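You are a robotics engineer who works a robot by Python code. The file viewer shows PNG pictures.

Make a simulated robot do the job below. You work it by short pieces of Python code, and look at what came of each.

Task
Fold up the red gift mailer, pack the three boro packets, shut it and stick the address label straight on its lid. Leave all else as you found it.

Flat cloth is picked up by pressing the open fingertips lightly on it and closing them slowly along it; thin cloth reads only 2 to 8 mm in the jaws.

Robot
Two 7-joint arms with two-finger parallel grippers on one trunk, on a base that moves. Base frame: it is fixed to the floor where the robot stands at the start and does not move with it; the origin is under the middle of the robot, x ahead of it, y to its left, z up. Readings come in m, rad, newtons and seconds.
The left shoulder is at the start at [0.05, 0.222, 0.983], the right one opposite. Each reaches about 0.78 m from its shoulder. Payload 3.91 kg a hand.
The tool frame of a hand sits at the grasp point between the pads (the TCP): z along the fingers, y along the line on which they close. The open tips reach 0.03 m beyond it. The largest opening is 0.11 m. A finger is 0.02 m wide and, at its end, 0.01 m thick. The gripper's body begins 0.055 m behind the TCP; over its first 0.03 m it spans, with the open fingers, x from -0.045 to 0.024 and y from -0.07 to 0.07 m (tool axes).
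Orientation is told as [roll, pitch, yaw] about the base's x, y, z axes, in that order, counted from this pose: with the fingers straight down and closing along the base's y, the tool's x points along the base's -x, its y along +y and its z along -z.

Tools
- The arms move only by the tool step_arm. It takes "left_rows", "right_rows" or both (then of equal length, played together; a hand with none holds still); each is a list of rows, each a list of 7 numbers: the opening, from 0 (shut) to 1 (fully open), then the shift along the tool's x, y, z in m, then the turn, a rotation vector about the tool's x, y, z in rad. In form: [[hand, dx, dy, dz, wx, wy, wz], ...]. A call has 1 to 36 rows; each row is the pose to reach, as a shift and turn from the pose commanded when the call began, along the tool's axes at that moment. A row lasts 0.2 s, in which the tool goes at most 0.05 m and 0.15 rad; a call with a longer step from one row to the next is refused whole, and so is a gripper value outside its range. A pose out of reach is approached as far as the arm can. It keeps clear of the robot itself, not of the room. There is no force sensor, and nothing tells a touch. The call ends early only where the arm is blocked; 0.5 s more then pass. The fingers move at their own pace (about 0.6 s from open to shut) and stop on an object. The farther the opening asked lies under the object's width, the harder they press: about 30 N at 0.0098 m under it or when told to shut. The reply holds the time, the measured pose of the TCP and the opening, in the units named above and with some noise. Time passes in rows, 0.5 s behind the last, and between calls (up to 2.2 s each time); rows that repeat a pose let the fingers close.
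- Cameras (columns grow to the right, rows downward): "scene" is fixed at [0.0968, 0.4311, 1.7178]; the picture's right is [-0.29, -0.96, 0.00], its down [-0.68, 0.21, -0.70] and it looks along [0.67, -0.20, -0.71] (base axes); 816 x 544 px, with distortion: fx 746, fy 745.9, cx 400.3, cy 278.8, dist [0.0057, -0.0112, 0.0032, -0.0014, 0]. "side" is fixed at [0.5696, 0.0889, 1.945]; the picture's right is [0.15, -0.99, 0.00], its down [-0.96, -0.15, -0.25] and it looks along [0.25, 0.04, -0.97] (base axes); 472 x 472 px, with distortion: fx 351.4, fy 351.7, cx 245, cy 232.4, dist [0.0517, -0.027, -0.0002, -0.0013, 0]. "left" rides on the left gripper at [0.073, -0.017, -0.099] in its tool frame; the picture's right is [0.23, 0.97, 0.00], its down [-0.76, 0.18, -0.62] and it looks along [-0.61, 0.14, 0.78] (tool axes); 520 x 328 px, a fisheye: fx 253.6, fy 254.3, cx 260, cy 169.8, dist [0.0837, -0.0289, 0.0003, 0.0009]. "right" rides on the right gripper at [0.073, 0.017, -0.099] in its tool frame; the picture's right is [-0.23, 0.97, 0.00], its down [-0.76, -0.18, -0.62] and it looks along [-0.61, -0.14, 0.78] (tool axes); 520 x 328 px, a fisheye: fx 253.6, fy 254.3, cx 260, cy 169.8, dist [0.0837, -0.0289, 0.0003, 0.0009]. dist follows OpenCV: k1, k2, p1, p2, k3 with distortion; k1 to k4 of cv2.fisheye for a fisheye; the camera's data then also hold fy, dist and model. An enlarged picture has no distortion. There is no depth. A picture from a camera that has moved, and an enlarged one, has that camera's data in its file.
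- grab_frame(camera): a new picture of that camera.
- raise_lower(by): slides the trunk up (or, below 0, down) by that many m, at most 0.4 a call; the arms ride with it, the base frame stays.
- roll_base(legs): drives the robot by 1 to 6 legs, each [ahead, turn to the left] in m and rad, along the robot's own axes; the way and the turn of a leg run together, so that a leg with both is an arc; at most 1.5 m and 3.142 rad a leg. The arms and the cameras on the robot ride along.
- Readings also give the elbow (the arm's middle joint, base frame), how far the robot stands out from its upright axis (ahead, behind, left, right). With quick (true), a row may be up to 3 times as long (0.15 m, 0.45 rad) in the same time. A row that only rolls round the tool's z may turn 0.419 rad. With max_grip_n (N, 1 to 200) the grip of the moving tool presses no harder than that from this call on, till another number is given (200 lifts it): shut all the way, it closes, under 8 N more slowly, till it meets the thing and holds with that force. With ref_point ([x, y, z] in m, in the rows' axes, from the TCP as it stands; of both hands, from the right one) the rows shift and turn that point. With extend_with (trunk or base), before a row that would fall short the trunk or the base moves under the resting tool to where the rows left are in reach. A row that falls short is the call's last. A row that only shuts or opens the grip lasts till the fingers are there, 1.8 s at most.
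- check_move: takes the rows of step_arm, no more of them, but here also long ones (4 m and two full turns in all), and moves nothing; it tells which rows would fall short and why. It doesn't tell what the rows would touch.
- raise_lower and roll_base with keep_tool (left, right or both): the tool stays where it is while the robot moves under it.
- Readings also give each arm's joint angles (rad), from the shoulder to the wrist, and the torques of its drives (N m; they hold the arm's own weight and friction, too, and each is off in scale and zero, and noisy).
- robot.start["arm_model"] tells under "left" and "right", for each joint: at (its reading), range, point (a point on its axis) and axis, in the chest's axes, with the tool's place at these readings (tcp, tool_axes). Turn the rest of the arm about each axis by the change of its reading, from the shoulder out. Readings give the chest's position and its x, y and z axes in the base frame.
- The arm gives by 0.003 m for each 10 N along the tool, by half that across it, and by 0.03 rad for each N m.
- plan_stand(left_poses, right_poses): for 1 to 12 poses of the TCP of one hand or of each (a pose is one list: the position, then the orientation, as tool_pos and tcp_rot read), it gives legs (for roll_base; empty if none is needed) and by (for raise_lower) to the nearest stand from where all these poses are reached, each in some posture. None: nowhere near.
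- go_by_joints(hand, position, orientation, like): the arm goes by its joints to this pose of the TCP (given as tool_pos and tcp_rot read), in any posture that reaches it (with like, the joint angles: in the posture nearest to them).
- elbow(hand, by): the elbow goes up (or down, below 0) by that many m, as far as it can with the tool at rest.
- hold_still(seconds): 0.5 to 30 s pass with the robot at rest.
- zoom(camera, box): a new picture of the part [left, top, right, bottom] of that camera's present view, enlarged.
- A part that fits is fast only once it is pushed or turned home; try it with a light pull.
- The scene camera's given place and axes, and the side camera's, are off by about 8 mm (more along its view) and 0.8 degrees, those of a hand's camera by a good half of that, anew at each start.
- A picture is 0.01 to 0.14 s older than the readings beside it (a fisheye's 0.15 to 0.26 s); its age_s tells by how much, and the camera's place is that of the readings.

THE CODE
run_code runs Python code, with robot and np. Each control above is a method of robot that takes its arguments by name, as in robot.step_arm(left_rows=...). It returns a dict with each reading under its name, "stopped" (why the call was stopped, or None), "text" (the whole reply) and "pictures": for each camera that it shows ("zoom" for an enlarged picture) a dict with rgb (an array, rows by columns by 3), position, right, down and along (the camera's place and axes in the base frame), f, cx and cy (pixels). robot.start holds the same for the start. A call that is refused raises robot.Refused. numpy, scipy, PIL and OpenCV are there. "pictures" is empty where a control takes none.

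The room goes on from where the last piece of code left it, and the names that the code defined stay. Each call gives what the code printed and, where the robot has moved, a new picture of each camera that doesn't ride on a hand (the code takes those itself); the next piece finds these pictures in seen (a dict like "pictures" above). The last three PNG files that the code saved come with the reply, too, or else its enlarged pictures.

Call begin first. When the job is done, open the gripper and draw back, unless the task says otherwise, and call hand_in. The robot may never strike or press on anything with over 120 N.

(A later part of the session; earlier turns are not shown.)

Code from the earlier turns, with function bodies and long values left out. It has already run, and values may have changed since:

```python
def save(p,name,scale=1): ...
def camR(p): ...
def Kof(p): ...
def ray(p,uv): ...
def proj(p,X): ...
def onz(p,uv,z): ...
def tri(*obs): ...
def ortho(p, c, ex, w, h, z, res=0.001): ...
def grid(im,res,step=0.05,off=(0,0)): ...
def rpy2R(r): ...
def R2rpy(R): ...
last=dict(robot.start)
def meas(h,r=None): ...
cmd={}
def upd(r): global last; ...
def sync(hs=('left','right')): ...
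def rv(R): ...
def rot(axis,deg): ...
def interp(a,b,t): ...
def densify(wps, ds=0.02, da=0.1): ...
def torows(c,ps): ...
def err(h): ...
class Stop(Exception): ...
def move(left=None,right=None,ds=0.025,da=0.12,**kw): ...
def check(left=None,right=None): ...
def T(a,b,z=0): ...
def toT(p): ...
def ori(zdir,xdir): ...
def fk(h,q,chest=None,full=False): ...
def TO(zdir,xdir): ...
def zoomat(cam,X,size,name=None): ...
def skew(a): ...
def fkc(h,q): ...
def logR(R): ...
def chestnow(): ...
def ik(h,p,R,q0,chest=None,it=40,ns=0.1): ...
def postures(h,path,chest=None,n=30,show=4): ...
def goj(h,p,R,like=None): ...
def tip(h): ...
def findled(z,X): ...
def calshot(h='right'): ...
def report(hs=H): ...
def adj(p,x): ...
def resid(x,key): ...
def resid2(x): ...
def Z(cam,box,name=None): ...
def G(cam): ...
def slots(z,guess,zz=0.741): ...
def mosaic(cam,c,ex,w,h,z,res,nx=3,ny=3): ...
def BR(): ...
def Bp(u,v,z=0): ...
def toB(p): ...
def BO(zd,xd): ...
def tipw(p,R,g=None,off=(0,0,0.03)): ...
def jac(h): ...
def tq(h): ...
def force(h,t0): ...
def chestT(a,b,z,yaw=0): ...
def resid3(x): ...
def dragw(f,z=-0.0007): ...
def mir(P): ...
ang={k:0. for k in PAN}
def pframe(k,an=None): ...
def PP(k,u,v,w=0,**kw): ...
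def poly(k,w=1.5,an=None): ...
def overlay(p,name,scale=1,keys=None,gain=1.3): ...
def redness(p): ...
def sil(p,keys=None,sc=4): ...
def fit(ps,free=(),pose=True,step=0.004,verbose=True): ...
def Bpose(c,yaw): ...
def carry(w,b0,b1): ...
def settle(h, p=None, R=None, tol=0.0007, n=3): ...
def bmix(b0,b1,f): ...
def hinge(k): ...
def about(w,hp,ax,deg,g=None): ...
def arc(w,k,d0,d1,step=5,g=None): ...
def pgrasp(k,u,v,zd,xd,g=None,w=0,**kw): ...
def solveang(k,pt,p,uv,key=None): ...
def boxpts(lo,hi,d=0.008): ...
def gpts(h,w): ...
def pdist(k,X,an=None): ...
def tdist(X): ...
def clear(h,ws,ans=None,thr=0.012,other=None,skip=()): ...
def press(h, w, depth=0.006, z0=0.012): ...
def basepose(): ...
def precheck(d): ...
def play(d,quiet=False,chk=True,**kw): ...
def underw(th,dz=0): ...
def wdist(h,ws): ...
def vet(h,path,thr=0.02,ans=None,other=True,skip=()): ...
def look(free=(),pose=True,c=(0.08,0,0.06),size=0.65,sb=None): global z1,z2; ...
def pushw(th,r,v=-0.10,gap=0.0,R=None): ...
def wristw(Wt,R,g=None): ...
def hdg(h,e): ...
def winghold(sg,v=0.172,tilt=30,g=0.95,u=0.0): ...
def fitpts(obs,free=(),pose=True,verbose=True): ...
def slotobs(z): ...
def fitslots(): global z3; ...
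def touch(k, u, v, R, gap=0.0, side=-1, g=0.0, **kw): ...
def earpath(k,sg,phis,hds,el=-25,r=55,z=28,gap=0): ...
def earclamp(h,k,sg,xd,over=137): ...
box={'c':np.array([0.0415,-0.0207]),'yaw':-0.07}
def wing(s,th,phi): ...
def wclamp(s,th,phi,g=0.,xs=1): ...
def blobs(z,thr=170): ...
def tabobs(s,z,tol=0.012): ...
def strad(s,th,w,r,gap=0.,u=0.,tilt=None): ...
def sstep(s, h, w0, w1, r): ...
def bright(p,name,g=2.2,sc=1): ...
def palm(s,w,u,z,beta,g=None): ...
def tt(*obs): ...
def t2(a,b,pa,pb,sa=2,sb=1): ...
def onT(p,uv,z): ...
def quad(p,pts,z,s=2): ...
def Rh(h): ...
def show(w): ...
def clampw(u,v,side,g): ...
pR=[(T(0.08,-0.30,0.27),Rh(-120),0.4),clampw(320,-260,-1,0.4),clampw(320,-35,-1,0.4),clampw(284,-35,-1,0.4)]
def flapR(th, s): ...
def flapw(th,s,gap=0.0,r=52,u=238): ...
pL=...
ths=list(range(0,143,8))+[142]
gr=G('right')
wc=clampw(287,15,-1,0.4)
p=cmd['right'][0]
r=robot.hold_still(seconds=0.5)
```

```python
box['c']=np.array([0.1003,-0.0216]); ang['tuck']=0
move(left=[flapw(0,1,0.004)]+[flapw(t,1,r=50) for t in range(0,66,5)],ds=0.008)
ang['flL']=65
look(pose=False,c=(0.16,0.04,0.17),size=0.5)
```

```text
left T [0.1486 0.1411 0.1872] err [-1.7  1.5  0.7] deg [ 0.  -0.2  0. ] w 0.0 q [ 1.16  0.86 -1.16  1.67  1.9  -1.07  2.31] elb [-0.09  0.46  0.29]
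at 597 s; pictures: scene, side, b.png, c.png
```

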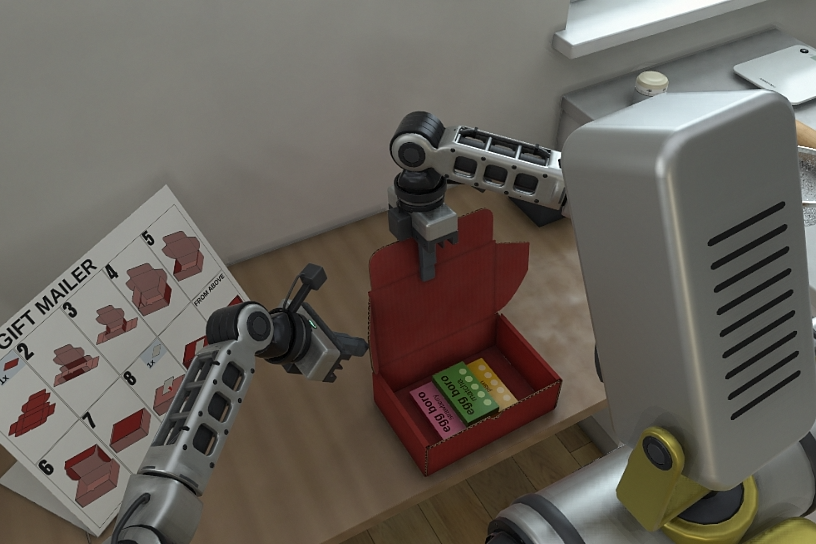

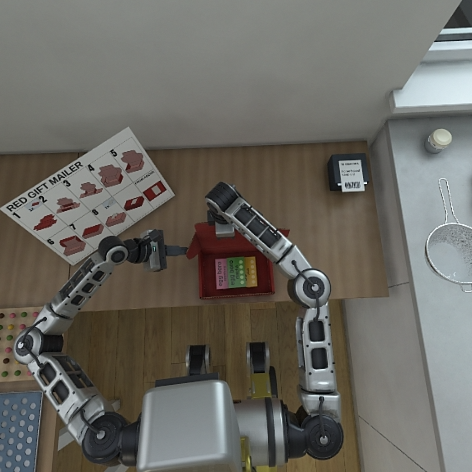

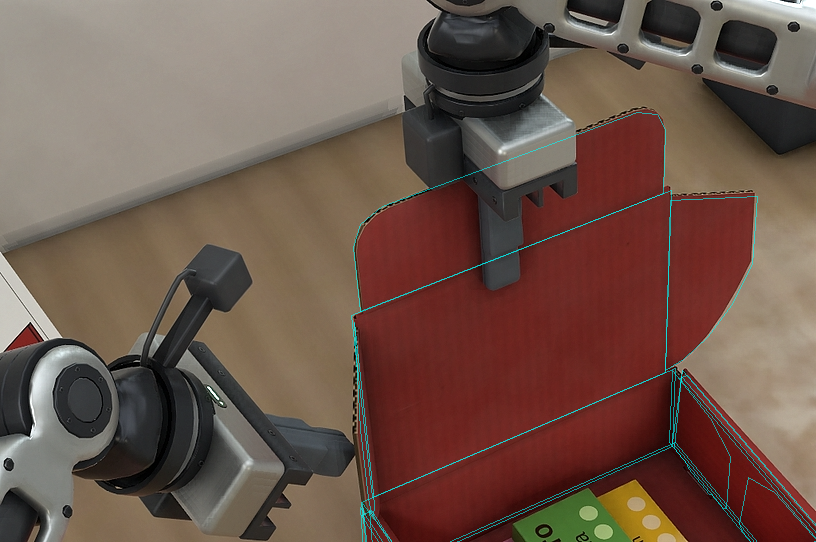

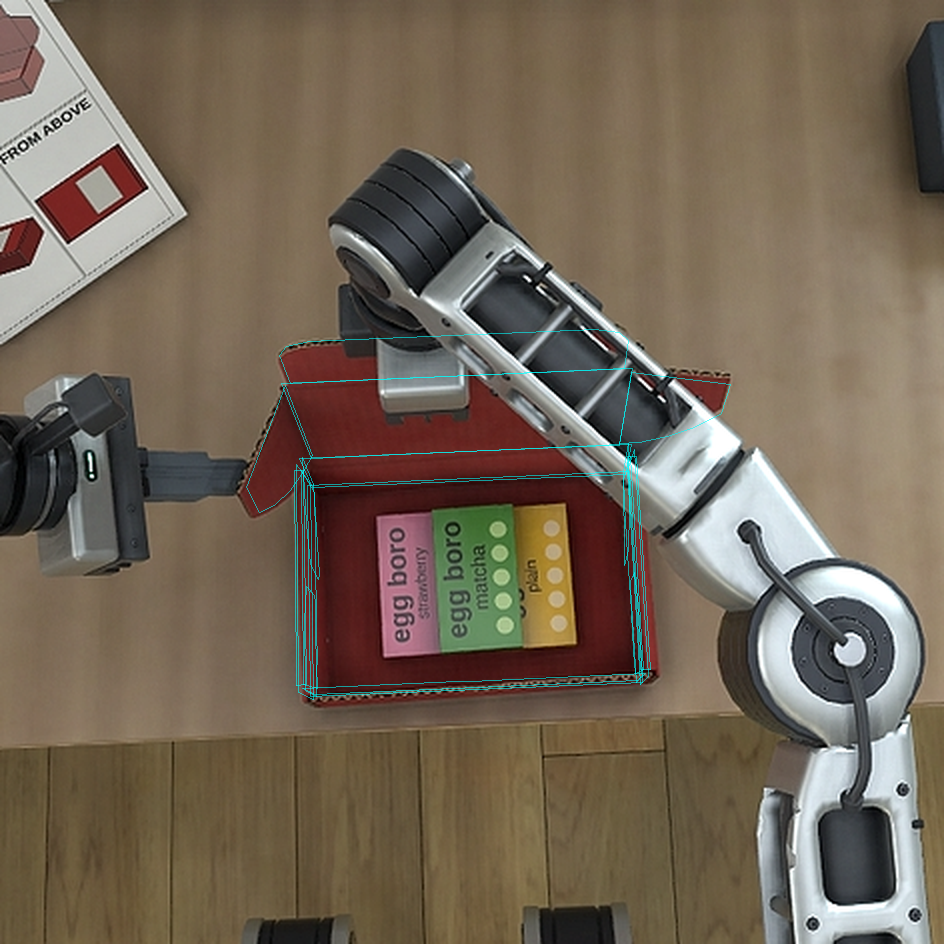

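```python
path=[flapw(t,1,r=50) for t in range(70,141,5)]
print(vet('left',path,0.0))
move(left=path,ds=0.008)
ang['flL']=140
look(pose=False,c=(0.16,0.04,0.17),size=0.4)
```

```text
wrist dist 0.338..0.415 15 | left fing+/flL -1mm@2; fing-/flL -1mm@4
  reach ok
True
left T [0.1366 0.0687 0.1876] err [-2.5  1.1  1.4] deg [ 0.  -0.1  0.1] w 0.0 q [ 0.48  0.08 -0.35  2.06  0.51 -1.63  3.02] elb [-0.14  0.26  0.11]
at 600 s; pictures: scene, side, b.png, c.png
```

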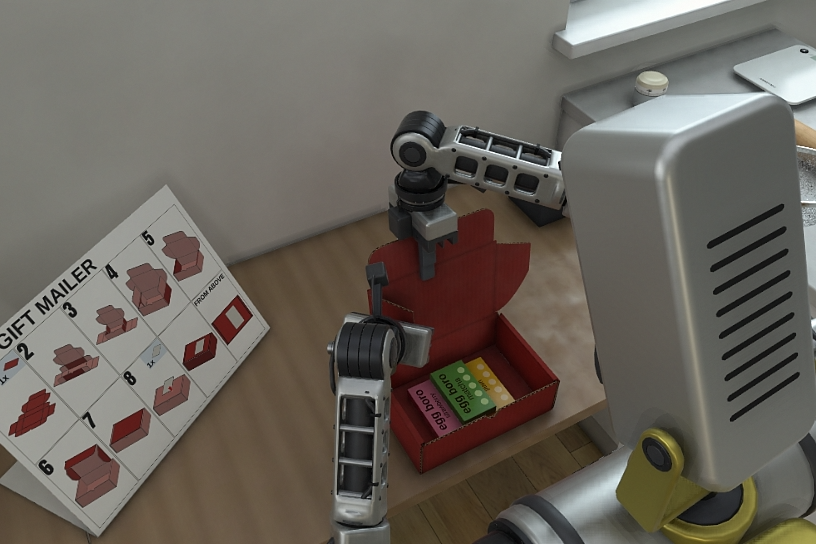

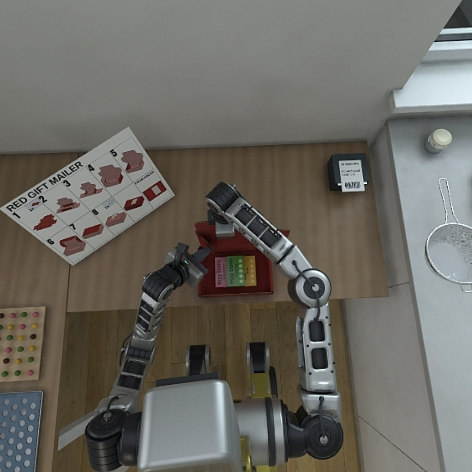

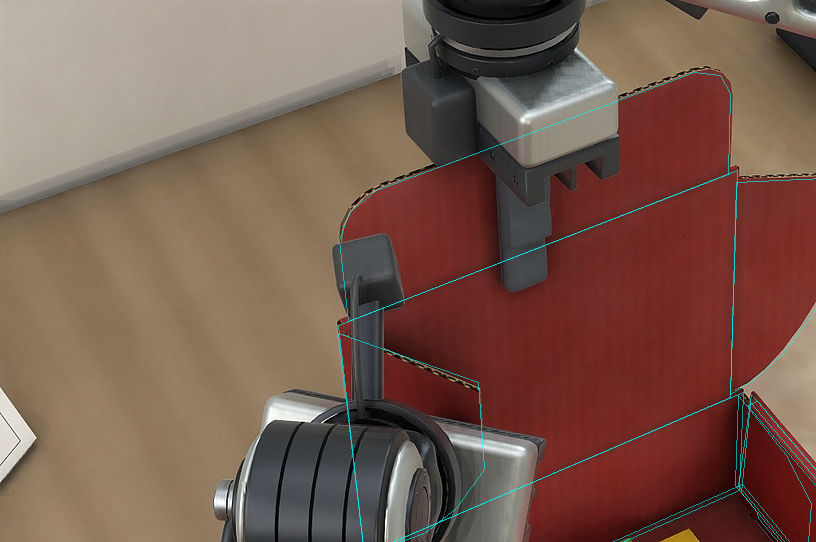

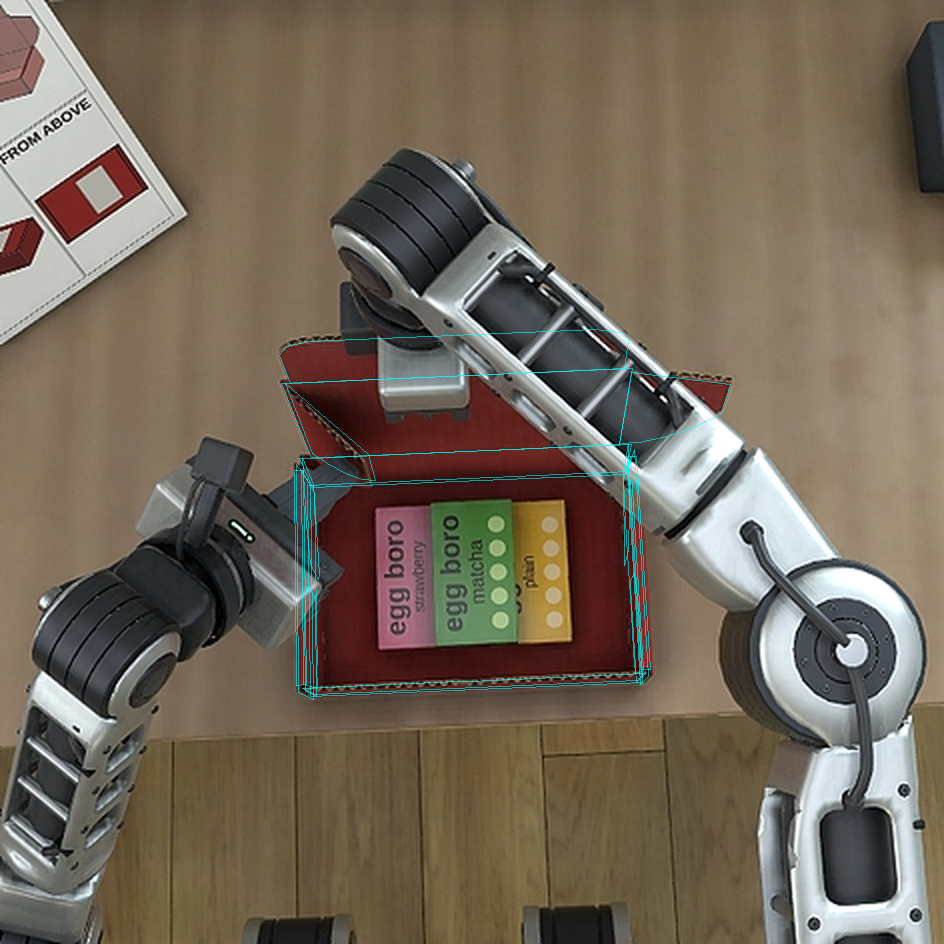

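```python
def flapw2(th,s,gap=0.0,r=50,u=238,thR=None):
    k='flL' if s>0 else 'flR'
    return touch(k,u,s*(107.2+r),flapR(th if thR is None else thR,s),gap,-1,0.0,**{k:th})
move(left=[flapw2(143,1,thR=136),flapw2(145,1,thR=134)],ds=0.005)
za=zoomat('side',T(0.16,0.06,0.17),0.25); ang['flL']=145; overlay(za,'a.png',2)
move(left=[flapw2(t,1,thR=min(t,130)) for t in range(135,74,-10)],ds=0.012)
ang['flL']=93
look(pose=False,c=(0.16,0.04,0.17),size=0.3)
```

```text
left T [0.1396 0.0672 0.1885] err [-2.5  1.2  2.5] deg [ 0.1 -0.1  0.6] w 0.0 q [ 0.47  0.02 -0.29  2.03  0.51 -1.66  2.91] elb [-0.14  0.25  0.1 ]
left T [0.1434 0.1313 0.1895] err [-0.2  0.   2.5] deg [-0.1 -0.1 -0.3] w 0.0 q [ 0.62  0.27 -0.16  1.75  1.17 -1.77  2.4 ] elb [-0.11  0.32  0.14]
at 603 s; pictures: scene, side, a.png, b.png, c.png
```

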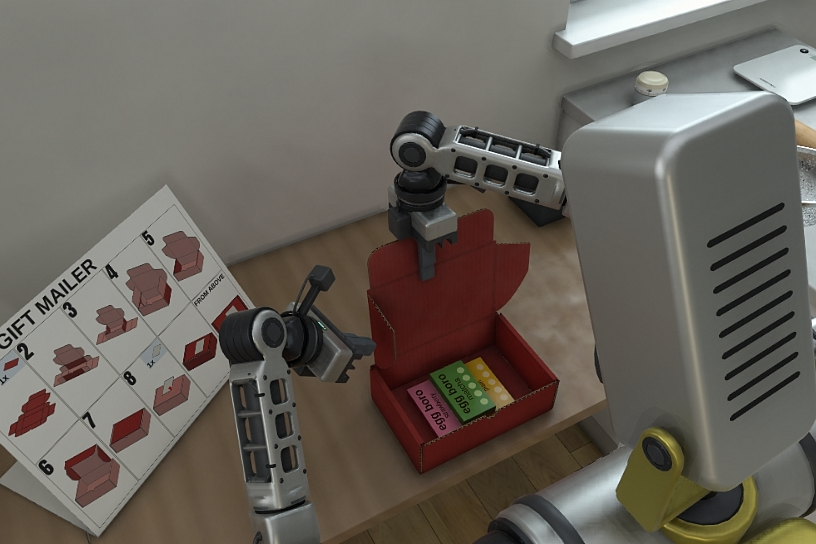

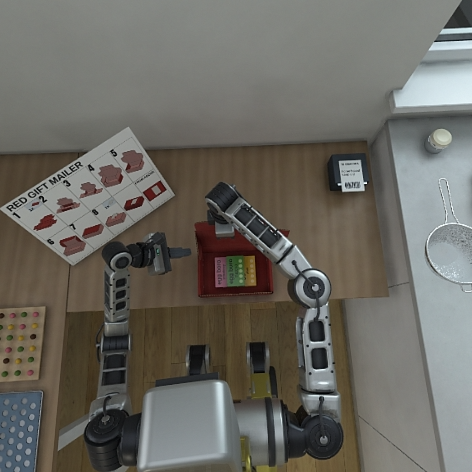

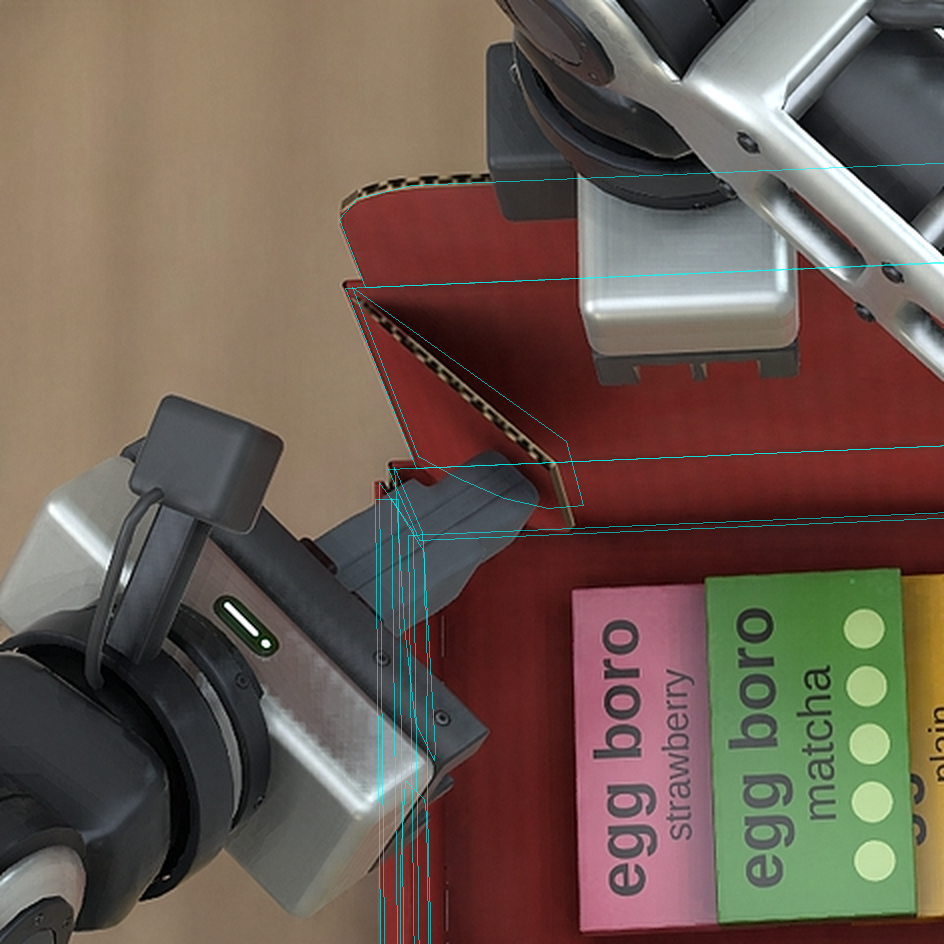

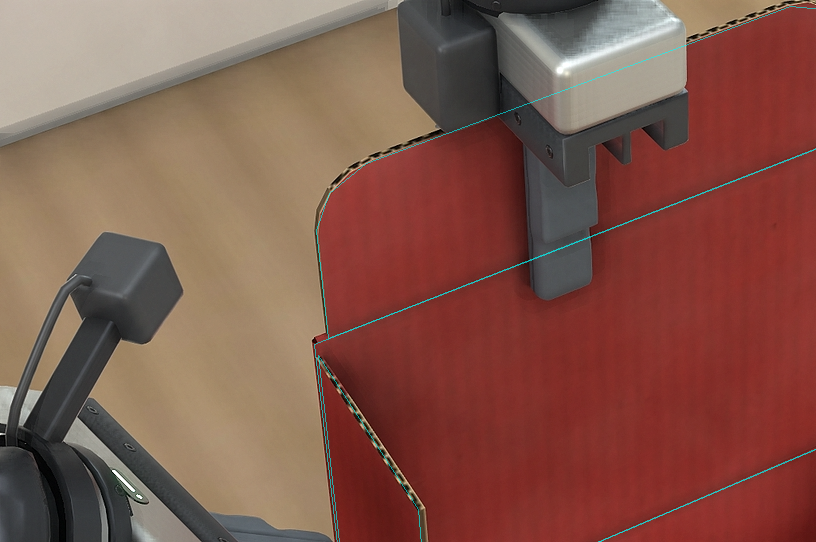

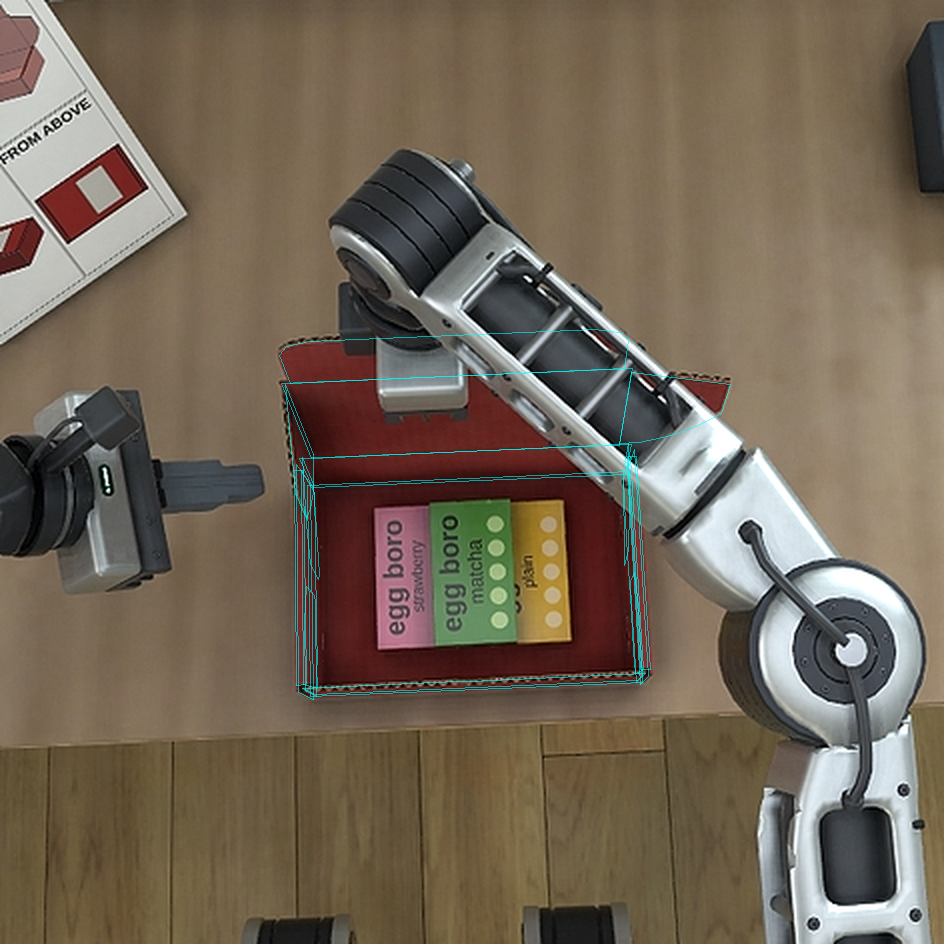

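```python
pl=[(T(0.10,0.22,0.24),TO(hdg(-88,-50),(0,0,1)),0.0),(T(0.08,0.29,0.28),Rh(-110),0.4),(T(0.06,0.30,0.28),Rh(180),0.4)]
print(vet('left',pl,0.03))
move(left=pl)
r=robot.elbow(hand='left',by=0.15); upd(r); sync(('left',)); print(r['left_joint angles'], toT(np.array(r['left_elbow'])))
# right lets go
wc=clampw(287,15,-1,0.4)
move(right=[(cmd['right'][0],wc[1],0.4)]*2)
pr=[clampw(320,15,-1,0.4),clampw(320,-260,-1,0.4),(T(0.10,-0.33,0.27),Rh(-150),0.0)]
move(right=pr)
look(pose=False,c=(0.14,-0.02,0.15),size=0.42)
```

```text
wrist dist 0.368..0.402 20 | left clear
  reach ok
True
left T [0.0578 0.2996 0.2815] err [-2.2 -0.4  1.5] deg [-0.1 -0.2 -0.1] w 0.0447 q [ 1.42  1.02 -1.    1.93  1.65 -2.01  0.91] elb [-0.12  0.49  0.35]
[1.417, 1.018, -0.995, 1.93, 1.653, -2.012, 0.909] [-0.1169  0.4934  0.3466]
right T [ 0.1999 -0.0053  0.2402] err [-1.2  1.2  1. ] deg [-0.1 -0.3  0.2] w 0.0437 q [ 1.66  0.08 -1.47  0.88  1.64 -1.78 -0.75] elb [ 0.01 -0.2   0.39]
right T [ 0.0988 -0.3303  0.2715] err [-1.2 -0.3  1.5] deg [ 0.1 -0.1 -0.1] w 0.0 q [ 1.69  1.14 -1.39  1.67  1.65 -1.84  0.03] elb [-0.15 -0.46  0.38]
at 615 s; pictures: scene, side, b.png, c.png
```

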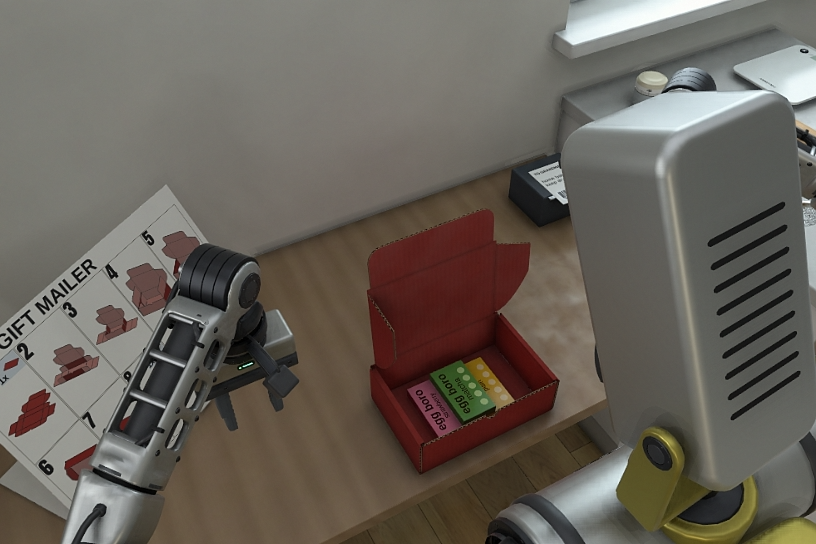

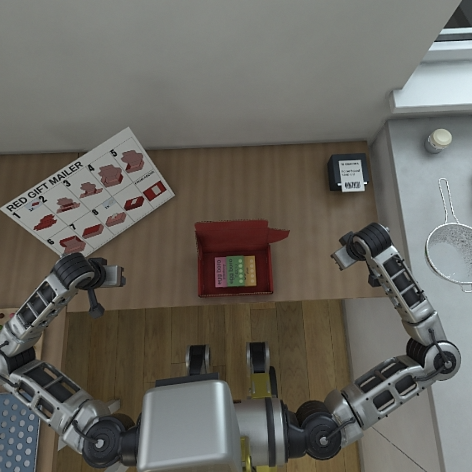

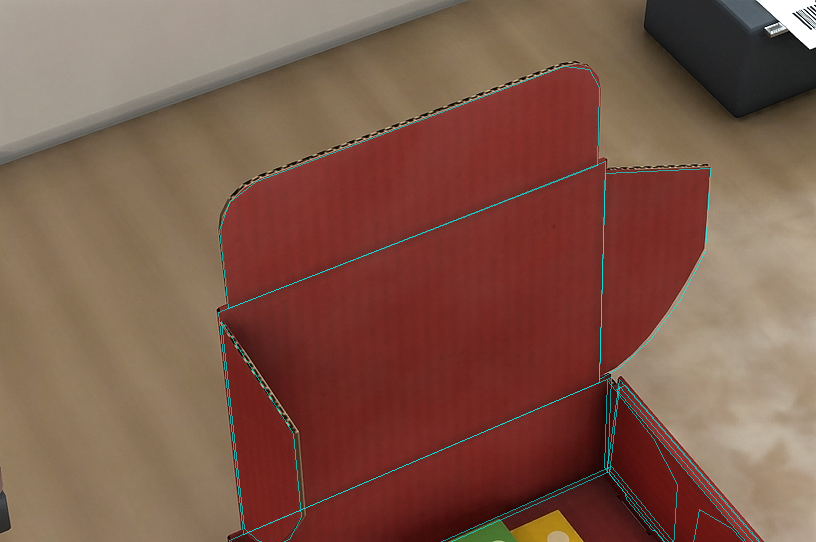

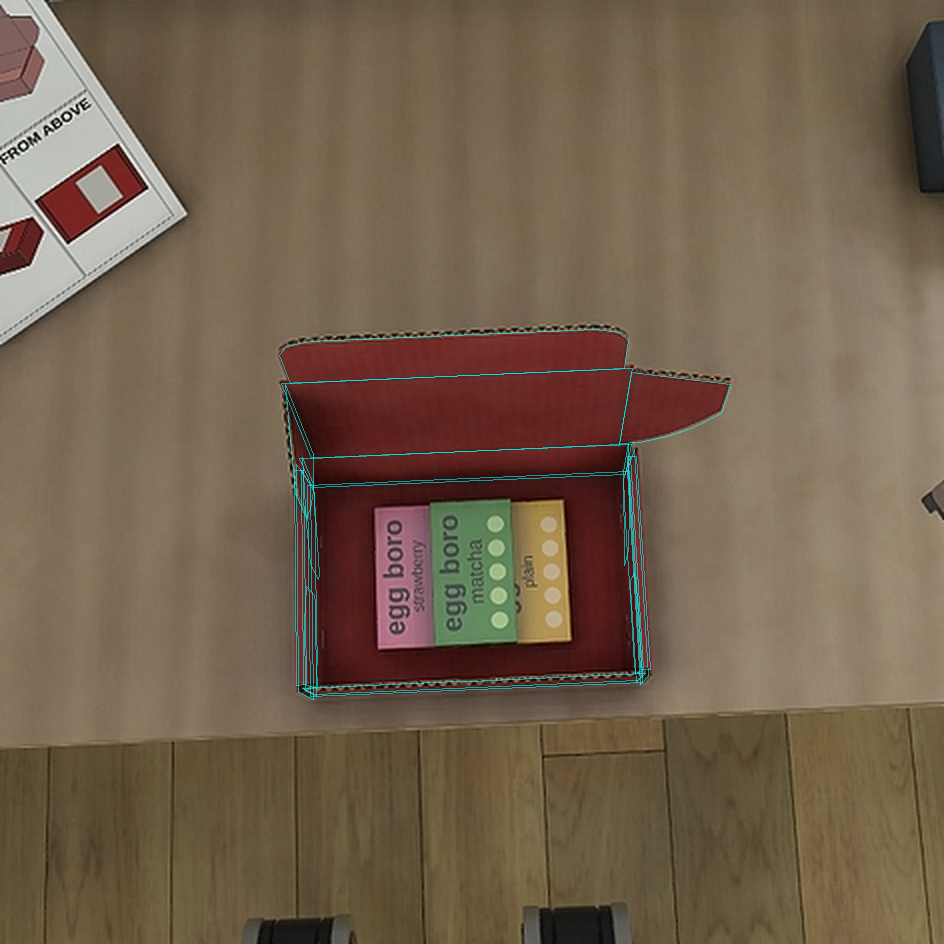

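```python
box['c']=np.array([0.1010,-0.0216])
pL=[(T(0.12,0.27,0.28),Rh(110),0.4),clampw(320,220,1,0.4),clampw(320,-15,1,0.4)]
wc=clampw(287,-15,1,0.4)
print(vet('left',pL+[wc],0.02))
move(left=pL); move(left=[wc],ds=0.012); settle('left',wc[0])
p=cmd['left'][0]
move(left=[(p,wc[1],0.1),(p,wc[1],0.0)],max_grip_n=200)
r=robot.hold_still(seconds=0.5); upd(r); print(r['left_width'])
pR=[(T(0.10,-0.33,0.24),Rh(130),0.0),(T(0.13,-0.32,0.22),TO(hdg(70,-60),(1,1,1)),0.0),(T(0.235,-0.27,0.2),flapR(0,-1),0.0),flapw(0,-1,0.02)]
print(vet('right',pR,0.025))
print(clear('right',[flapw(t,-1) for t in ths],[{'flR':t} for t in ths],0.03,other=wc))
```

```text
wrist dist 0.372..0.596 26 | left body/tuck 7mm@25
   precheck (26 rows): left hand would fall short: row 24, 25, 26 (row 24: joint 2 at its end (1 is at the shoulder); short by 0.018 m and 0.0 rad; another posture of the arm reaches the last pose; with extend_with the robot looks for a place from which the rows are in reach)
False
Traceback (most recent call last):
  File "code116", line 6, in <module>
    move(left=pL); move(left=[wc],ds=0.012); settle('left',wc[0])
    ~~~~^^^^^^^^^
  File "code8", line 48, in move
    return play(densify(w,ds,da),**kw)
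  File "code40", line 9, in play
    if chk and N>2: precheck(d)
                    ~~~~~~~~^^^
  File "code40", line 6, in precheck
    if 'every row is in reach' not in t: raise Stop('precheck (%d rows): '%len(idx)+t)
                                         ^^^^^^^^^^^^^^^^^^^^^^^^^^^^^^^^^^^^^^^^^^^^^
Stop: precheck (26 rows): left hand would fall short: row 26 (row 26: joint 2 at its end (1 is at the shoulder); short by 0.018 m and 0.0 rad; the last pose is in reach with the trunk moved by 0.1 m; with extend_with the robot looks for a place from which the rows are in reach)
at 615 s; pictures: scene, side
```

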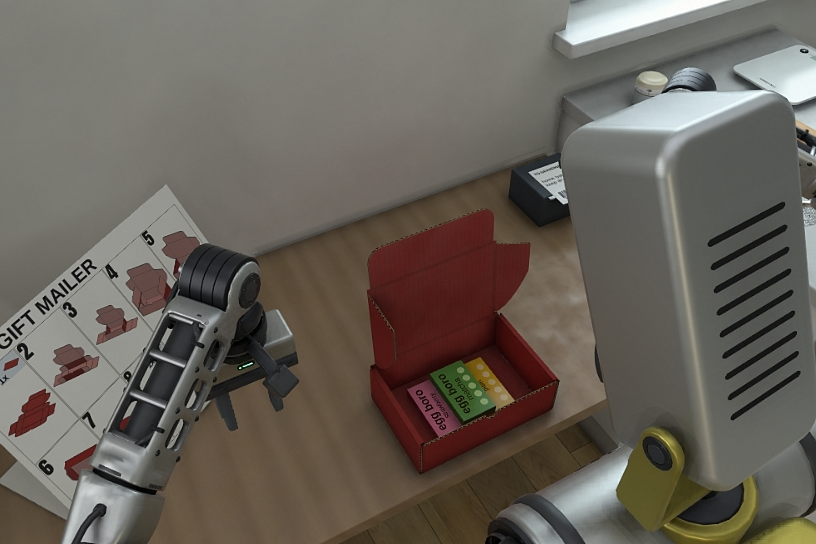

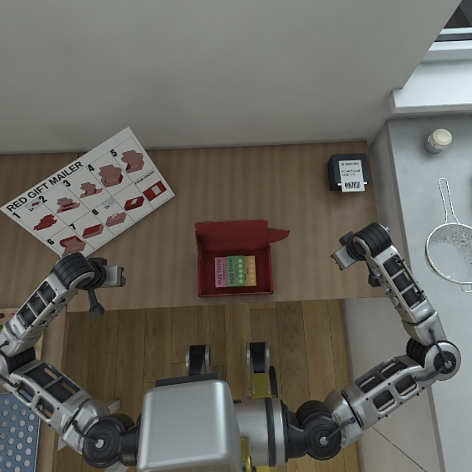

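```python
t0=last['time']
r=robot.roll_base(legs=[[0.05,0]]); upd(r); sync(('left','right'))
print(r['stopped'], r['time']-t0, basepose(), toT(chestnow()[0]))
pL=[(T(0.13,0.27,0.28),Rh(110),0.4),clampw(318,220,1,0.4),clampw(318,-5,1,0.4)]
wc=clampw(287,-5,1,0.4)
print(vet('left',pL+[wc],0.02))
pR=[(T(0.14,-0.33,0.24),Rh(130),0.0),(T(0.16,-0.32,0.22),TO(hdg(70,-60),(1,1,1)),0.0),(T(0.235,-0.27,0.2),flapR(0,-1),0.0),flapw(0,-1,0.02)]
print(vet('right',pR,0.025))
print(clear('right',[flapw(t,-1) for t in ths],[{'flR':t} for t in ths],0.03,other=wc))
```

```text
None 1.1000000000000227 (np.float64(-0.28968577491026315), np.float64(0.023269265458955975), 0.0010000000000000009) [-0.2879  0.0261  0.3603]
wrist dist 0.368..0.547 25 | left body/tuck 7mm@24
  reach ok
True
wrist dist 0.407..0.546 30 | right fing-/flR 20mm@29
  reach ok
True
right fing-/flR -1mm@1; fing+/flR -0mm@18; fing+/lid 26mm@18
None
at 616 s; pictures: scene, side
```

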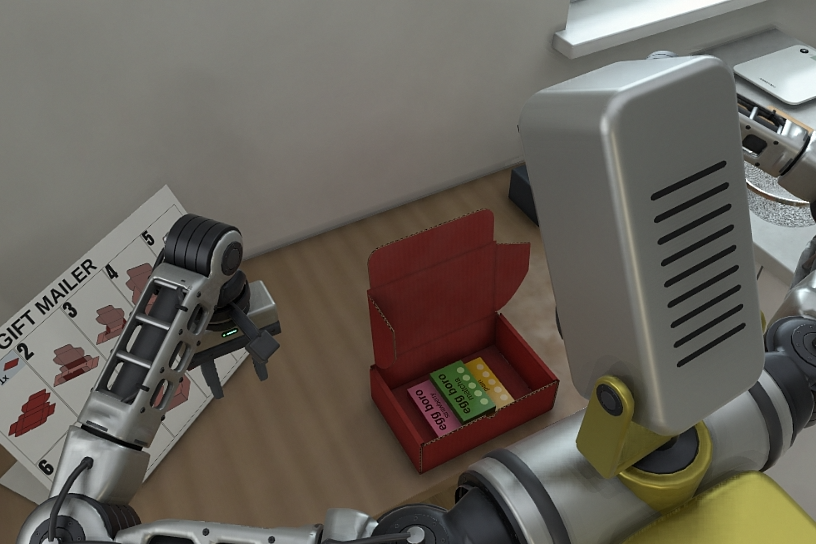

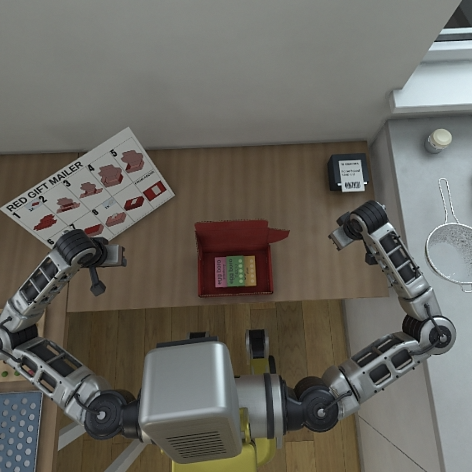

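```python
move(left=pL); move(left=[wc],ds=0.012); settle('left',wc[0])
p=cmd['left'][0]
move(left=[(p,wc[1],0.1),(p,wc[1],0.0)],max_grip_n=200)
r=robot.hold_still(seconds=0.5); upd(r); print(r['left_width'])
move(right=pR)
look(pose=False,c=(0.16,-0.07,0.17),size=0.45)
```

```text
left T [ 0.2052 -0.0266  0.2735] err [-0.1  0.   1.9] deg [ 0.1  0.1 -0.1] w 0.0447 q [ 1.75 -0.1  -1.5   0.86  1.76 -1.79 -0.58] elb [0.05 0.2  0.42]
left T [ 0.2018 -0.0253  0.2403] err [-0.2  1.3 -0.4] deg [ 0.1  0.1 -0.2] w 0.0447 q [ 1.69 -0.07 -1.52  0.94  1.73 -1.74 -0.54] elb [0.05 0.21 0.4 ]
left T [ 0.202  -0.0262  0.2406] err [-0.7  0.7  1.1] deg [ 0.1  0.3 -0. ] w 0.0024 q [ 1.69 -0.07 -1.52  0.93  1.73 -1.74 -0.55] elb [0.05 0.21 0.4 ]
0.0024
right T [ 0.2303 -0.1997  0.1785] err [-0.1  3.  -0.4] deg [0.2 0.4 0.2] w 0.0 q [ 1.28  0.79 -1.24  1.09  2.17 -1.54  1.62] elb [-0.02 -0.39  0.3 ]
at 633 s; pictures: scene, side, b.png, c.png
```

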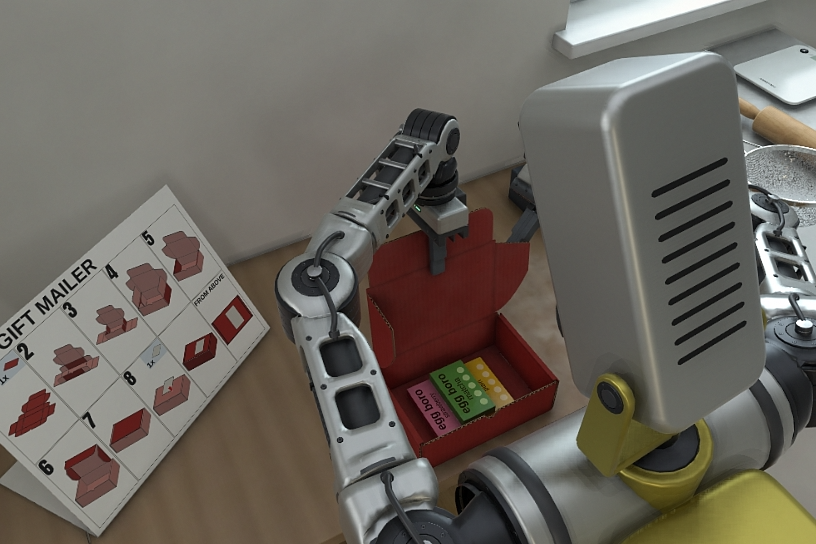

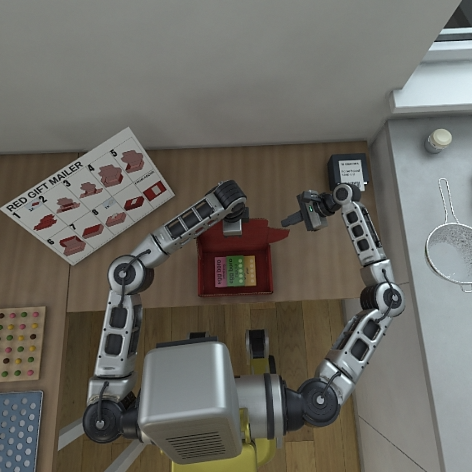

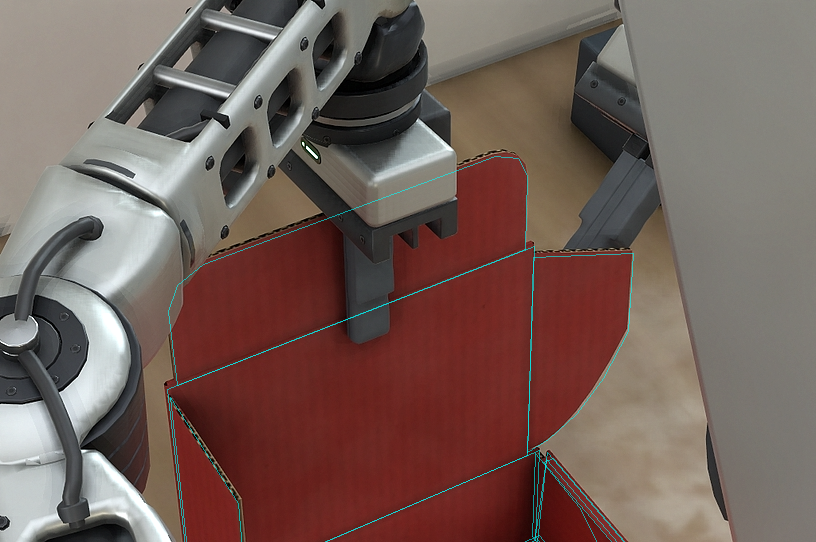

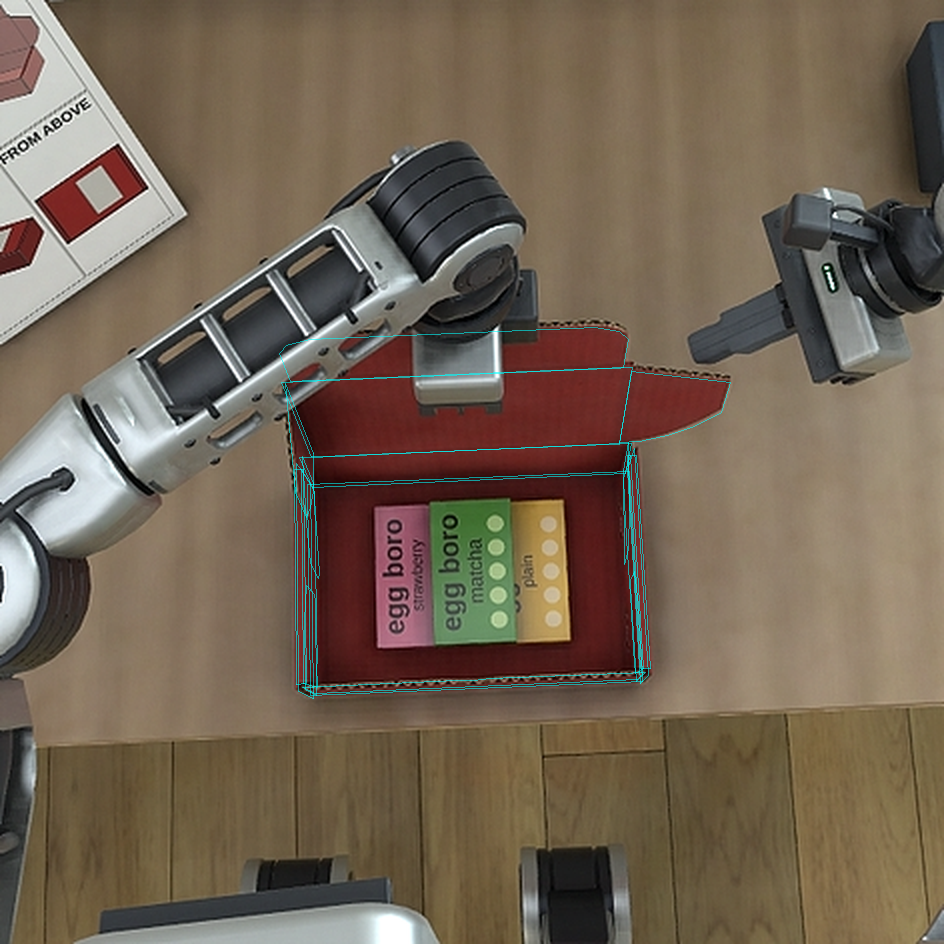

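```python
from scipy.spatial.transform import Rotation as Ro
def flapR2(th):
    R=flapR(min(th,134),-1); ro=np.interp(th,[0,50,140],[0,0,-35])
    return R@Ro.from_rotvec([0,0,np.radians(ro)]).as_matrix()
def fw(th,gap=0.0): return touch('flR',238,-(107.2+50),flapR2(th),gap,-1,0.0,flR=th)
show(fw(140))
tl=list(range(0,146,5))
print(clear('right',[fw(t) for t in tl],[{'flR':t} for t in tl],0.035,other=wc))
move(right=[fw(0,0.004)]+[fw(t) for t in range(0,71,5)],ds=0.008)
move(right=[fw(t) for t in range(75,141,5)],ds=0.008)
ang['flR']=140
za=zoomat('side',T(0.16,-0.10,0.17),0.25); overlay(za,'a.png',2)
```

```text
T [ 0.1394 -0.1129  0.1864] z [ 0.5062  0.5441 -0.6691] x [-0.0466  0.792   0.6087] 0.0
right fing-/flR -1mm@2; fing+/flR -1mm@29; fing+/lid 26mm@29; cam/OTHER 28mm@29; fing-/lid 34mm@29
None
right T [ 0.1471 -0.1792  0.1888] err [-0.3 -0.6  2. ] deg [ 0.2  0.  -0.3] w 0.0 q [ 1.13  1.2  -1.2   1.84  2.09 -1.03  2.01] elb [-0.12 -0.47  0.31]
right T [ 0.1376 -0.1133  0.1856] err [-1.8 -0.4 -0.8] deg [ 0.1  0.3 -0.2] w 0.0 q [ 1.19  1.16 -1.33  2.26  1.1  -0.78  2.92] elb [-0.11 -0.46  0.32]
at 640 s; pictures: scene, side, a.png
```

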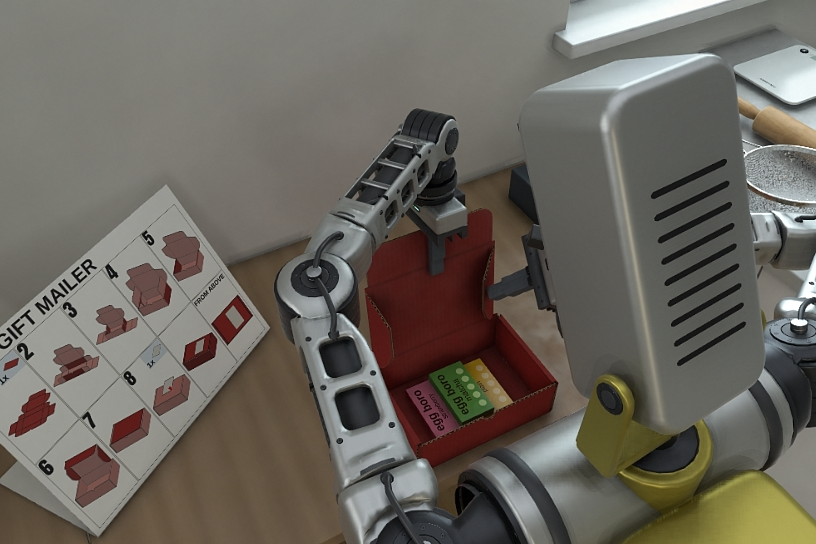

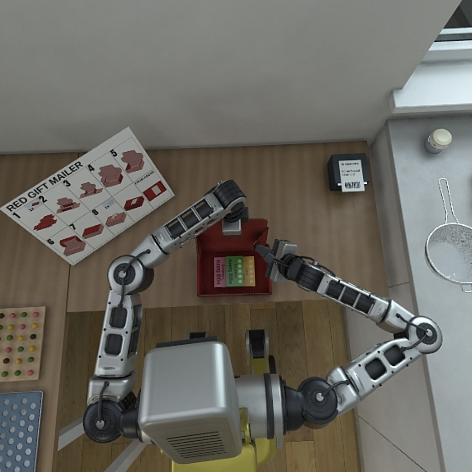

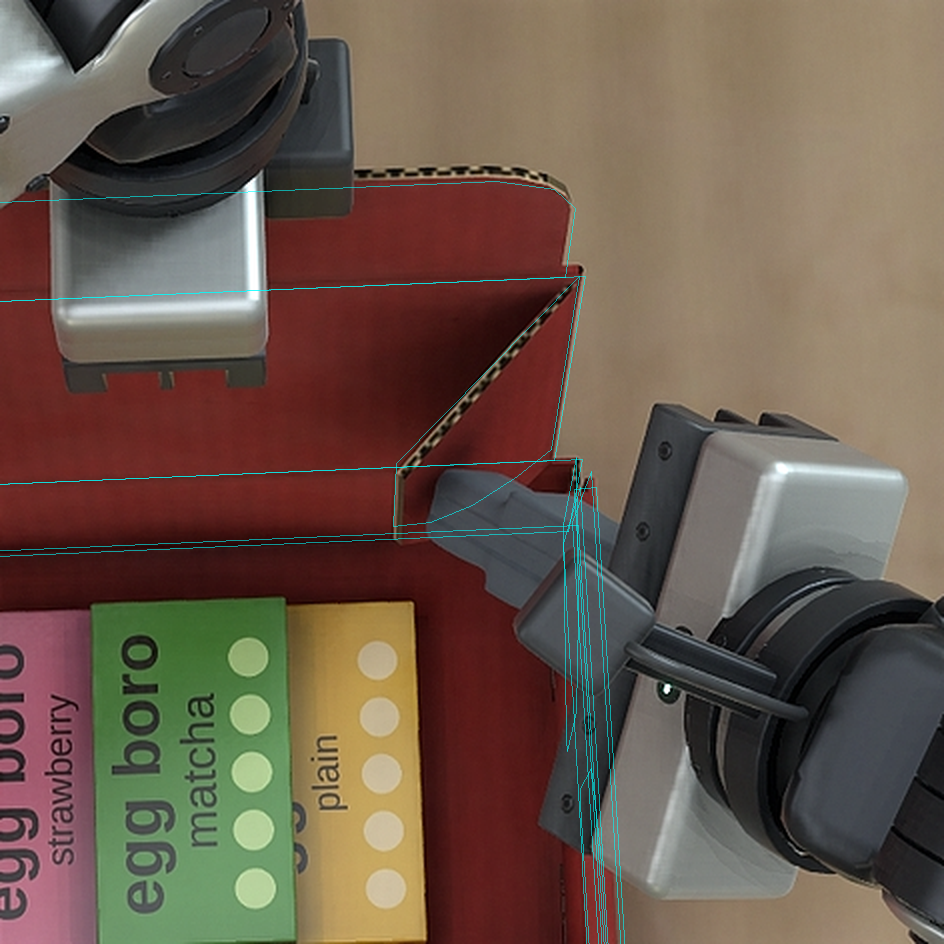

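```python
move(right=[fw(143),fw(145)],ds=0.005)
ang['flR']=141
za=zoomat('side',T(0.16,-0.10,0.17),0.25); overlay(za,'a.png',2)
move(right=[fw(t) for t in range(135,64,-10)]+[(T(0.14,-0.25,0.22),flapR2(65),0.0)],ds=0.012)
ang['flR']=93
zb=zoomat('side',T(0.15,-0.13,0.16),0.14); bright(zb,'b.png',2.0,2)
zc=zoomat('scene',T(0.16,-0.13,0.16),0.25); overlay(zc,'c.png',1)
```

```text
right T [ 0.1406 -0.1106  0.1869] err [-1.8 -1.   0.8] deg [-0.   0.2  0. ] w 0.0 q [ 1.19  1.15 -1.33  2.26  1.1  -0.78  2.91] elb [-0.1  -0.46  0.32]
right T [ 0.1385 -0.2487  0.2181] err [-1.5  1.3 -1.9] deg [-0.2  0.1  0.2] w 0.0 q [ 1.19  1.32 -1.17  1.74  2.24 -1.24  1.86] elb [-0.15 -0.48  0.33]
at 645 s; pictures: scene, side, a.png, b.png, c.png
```

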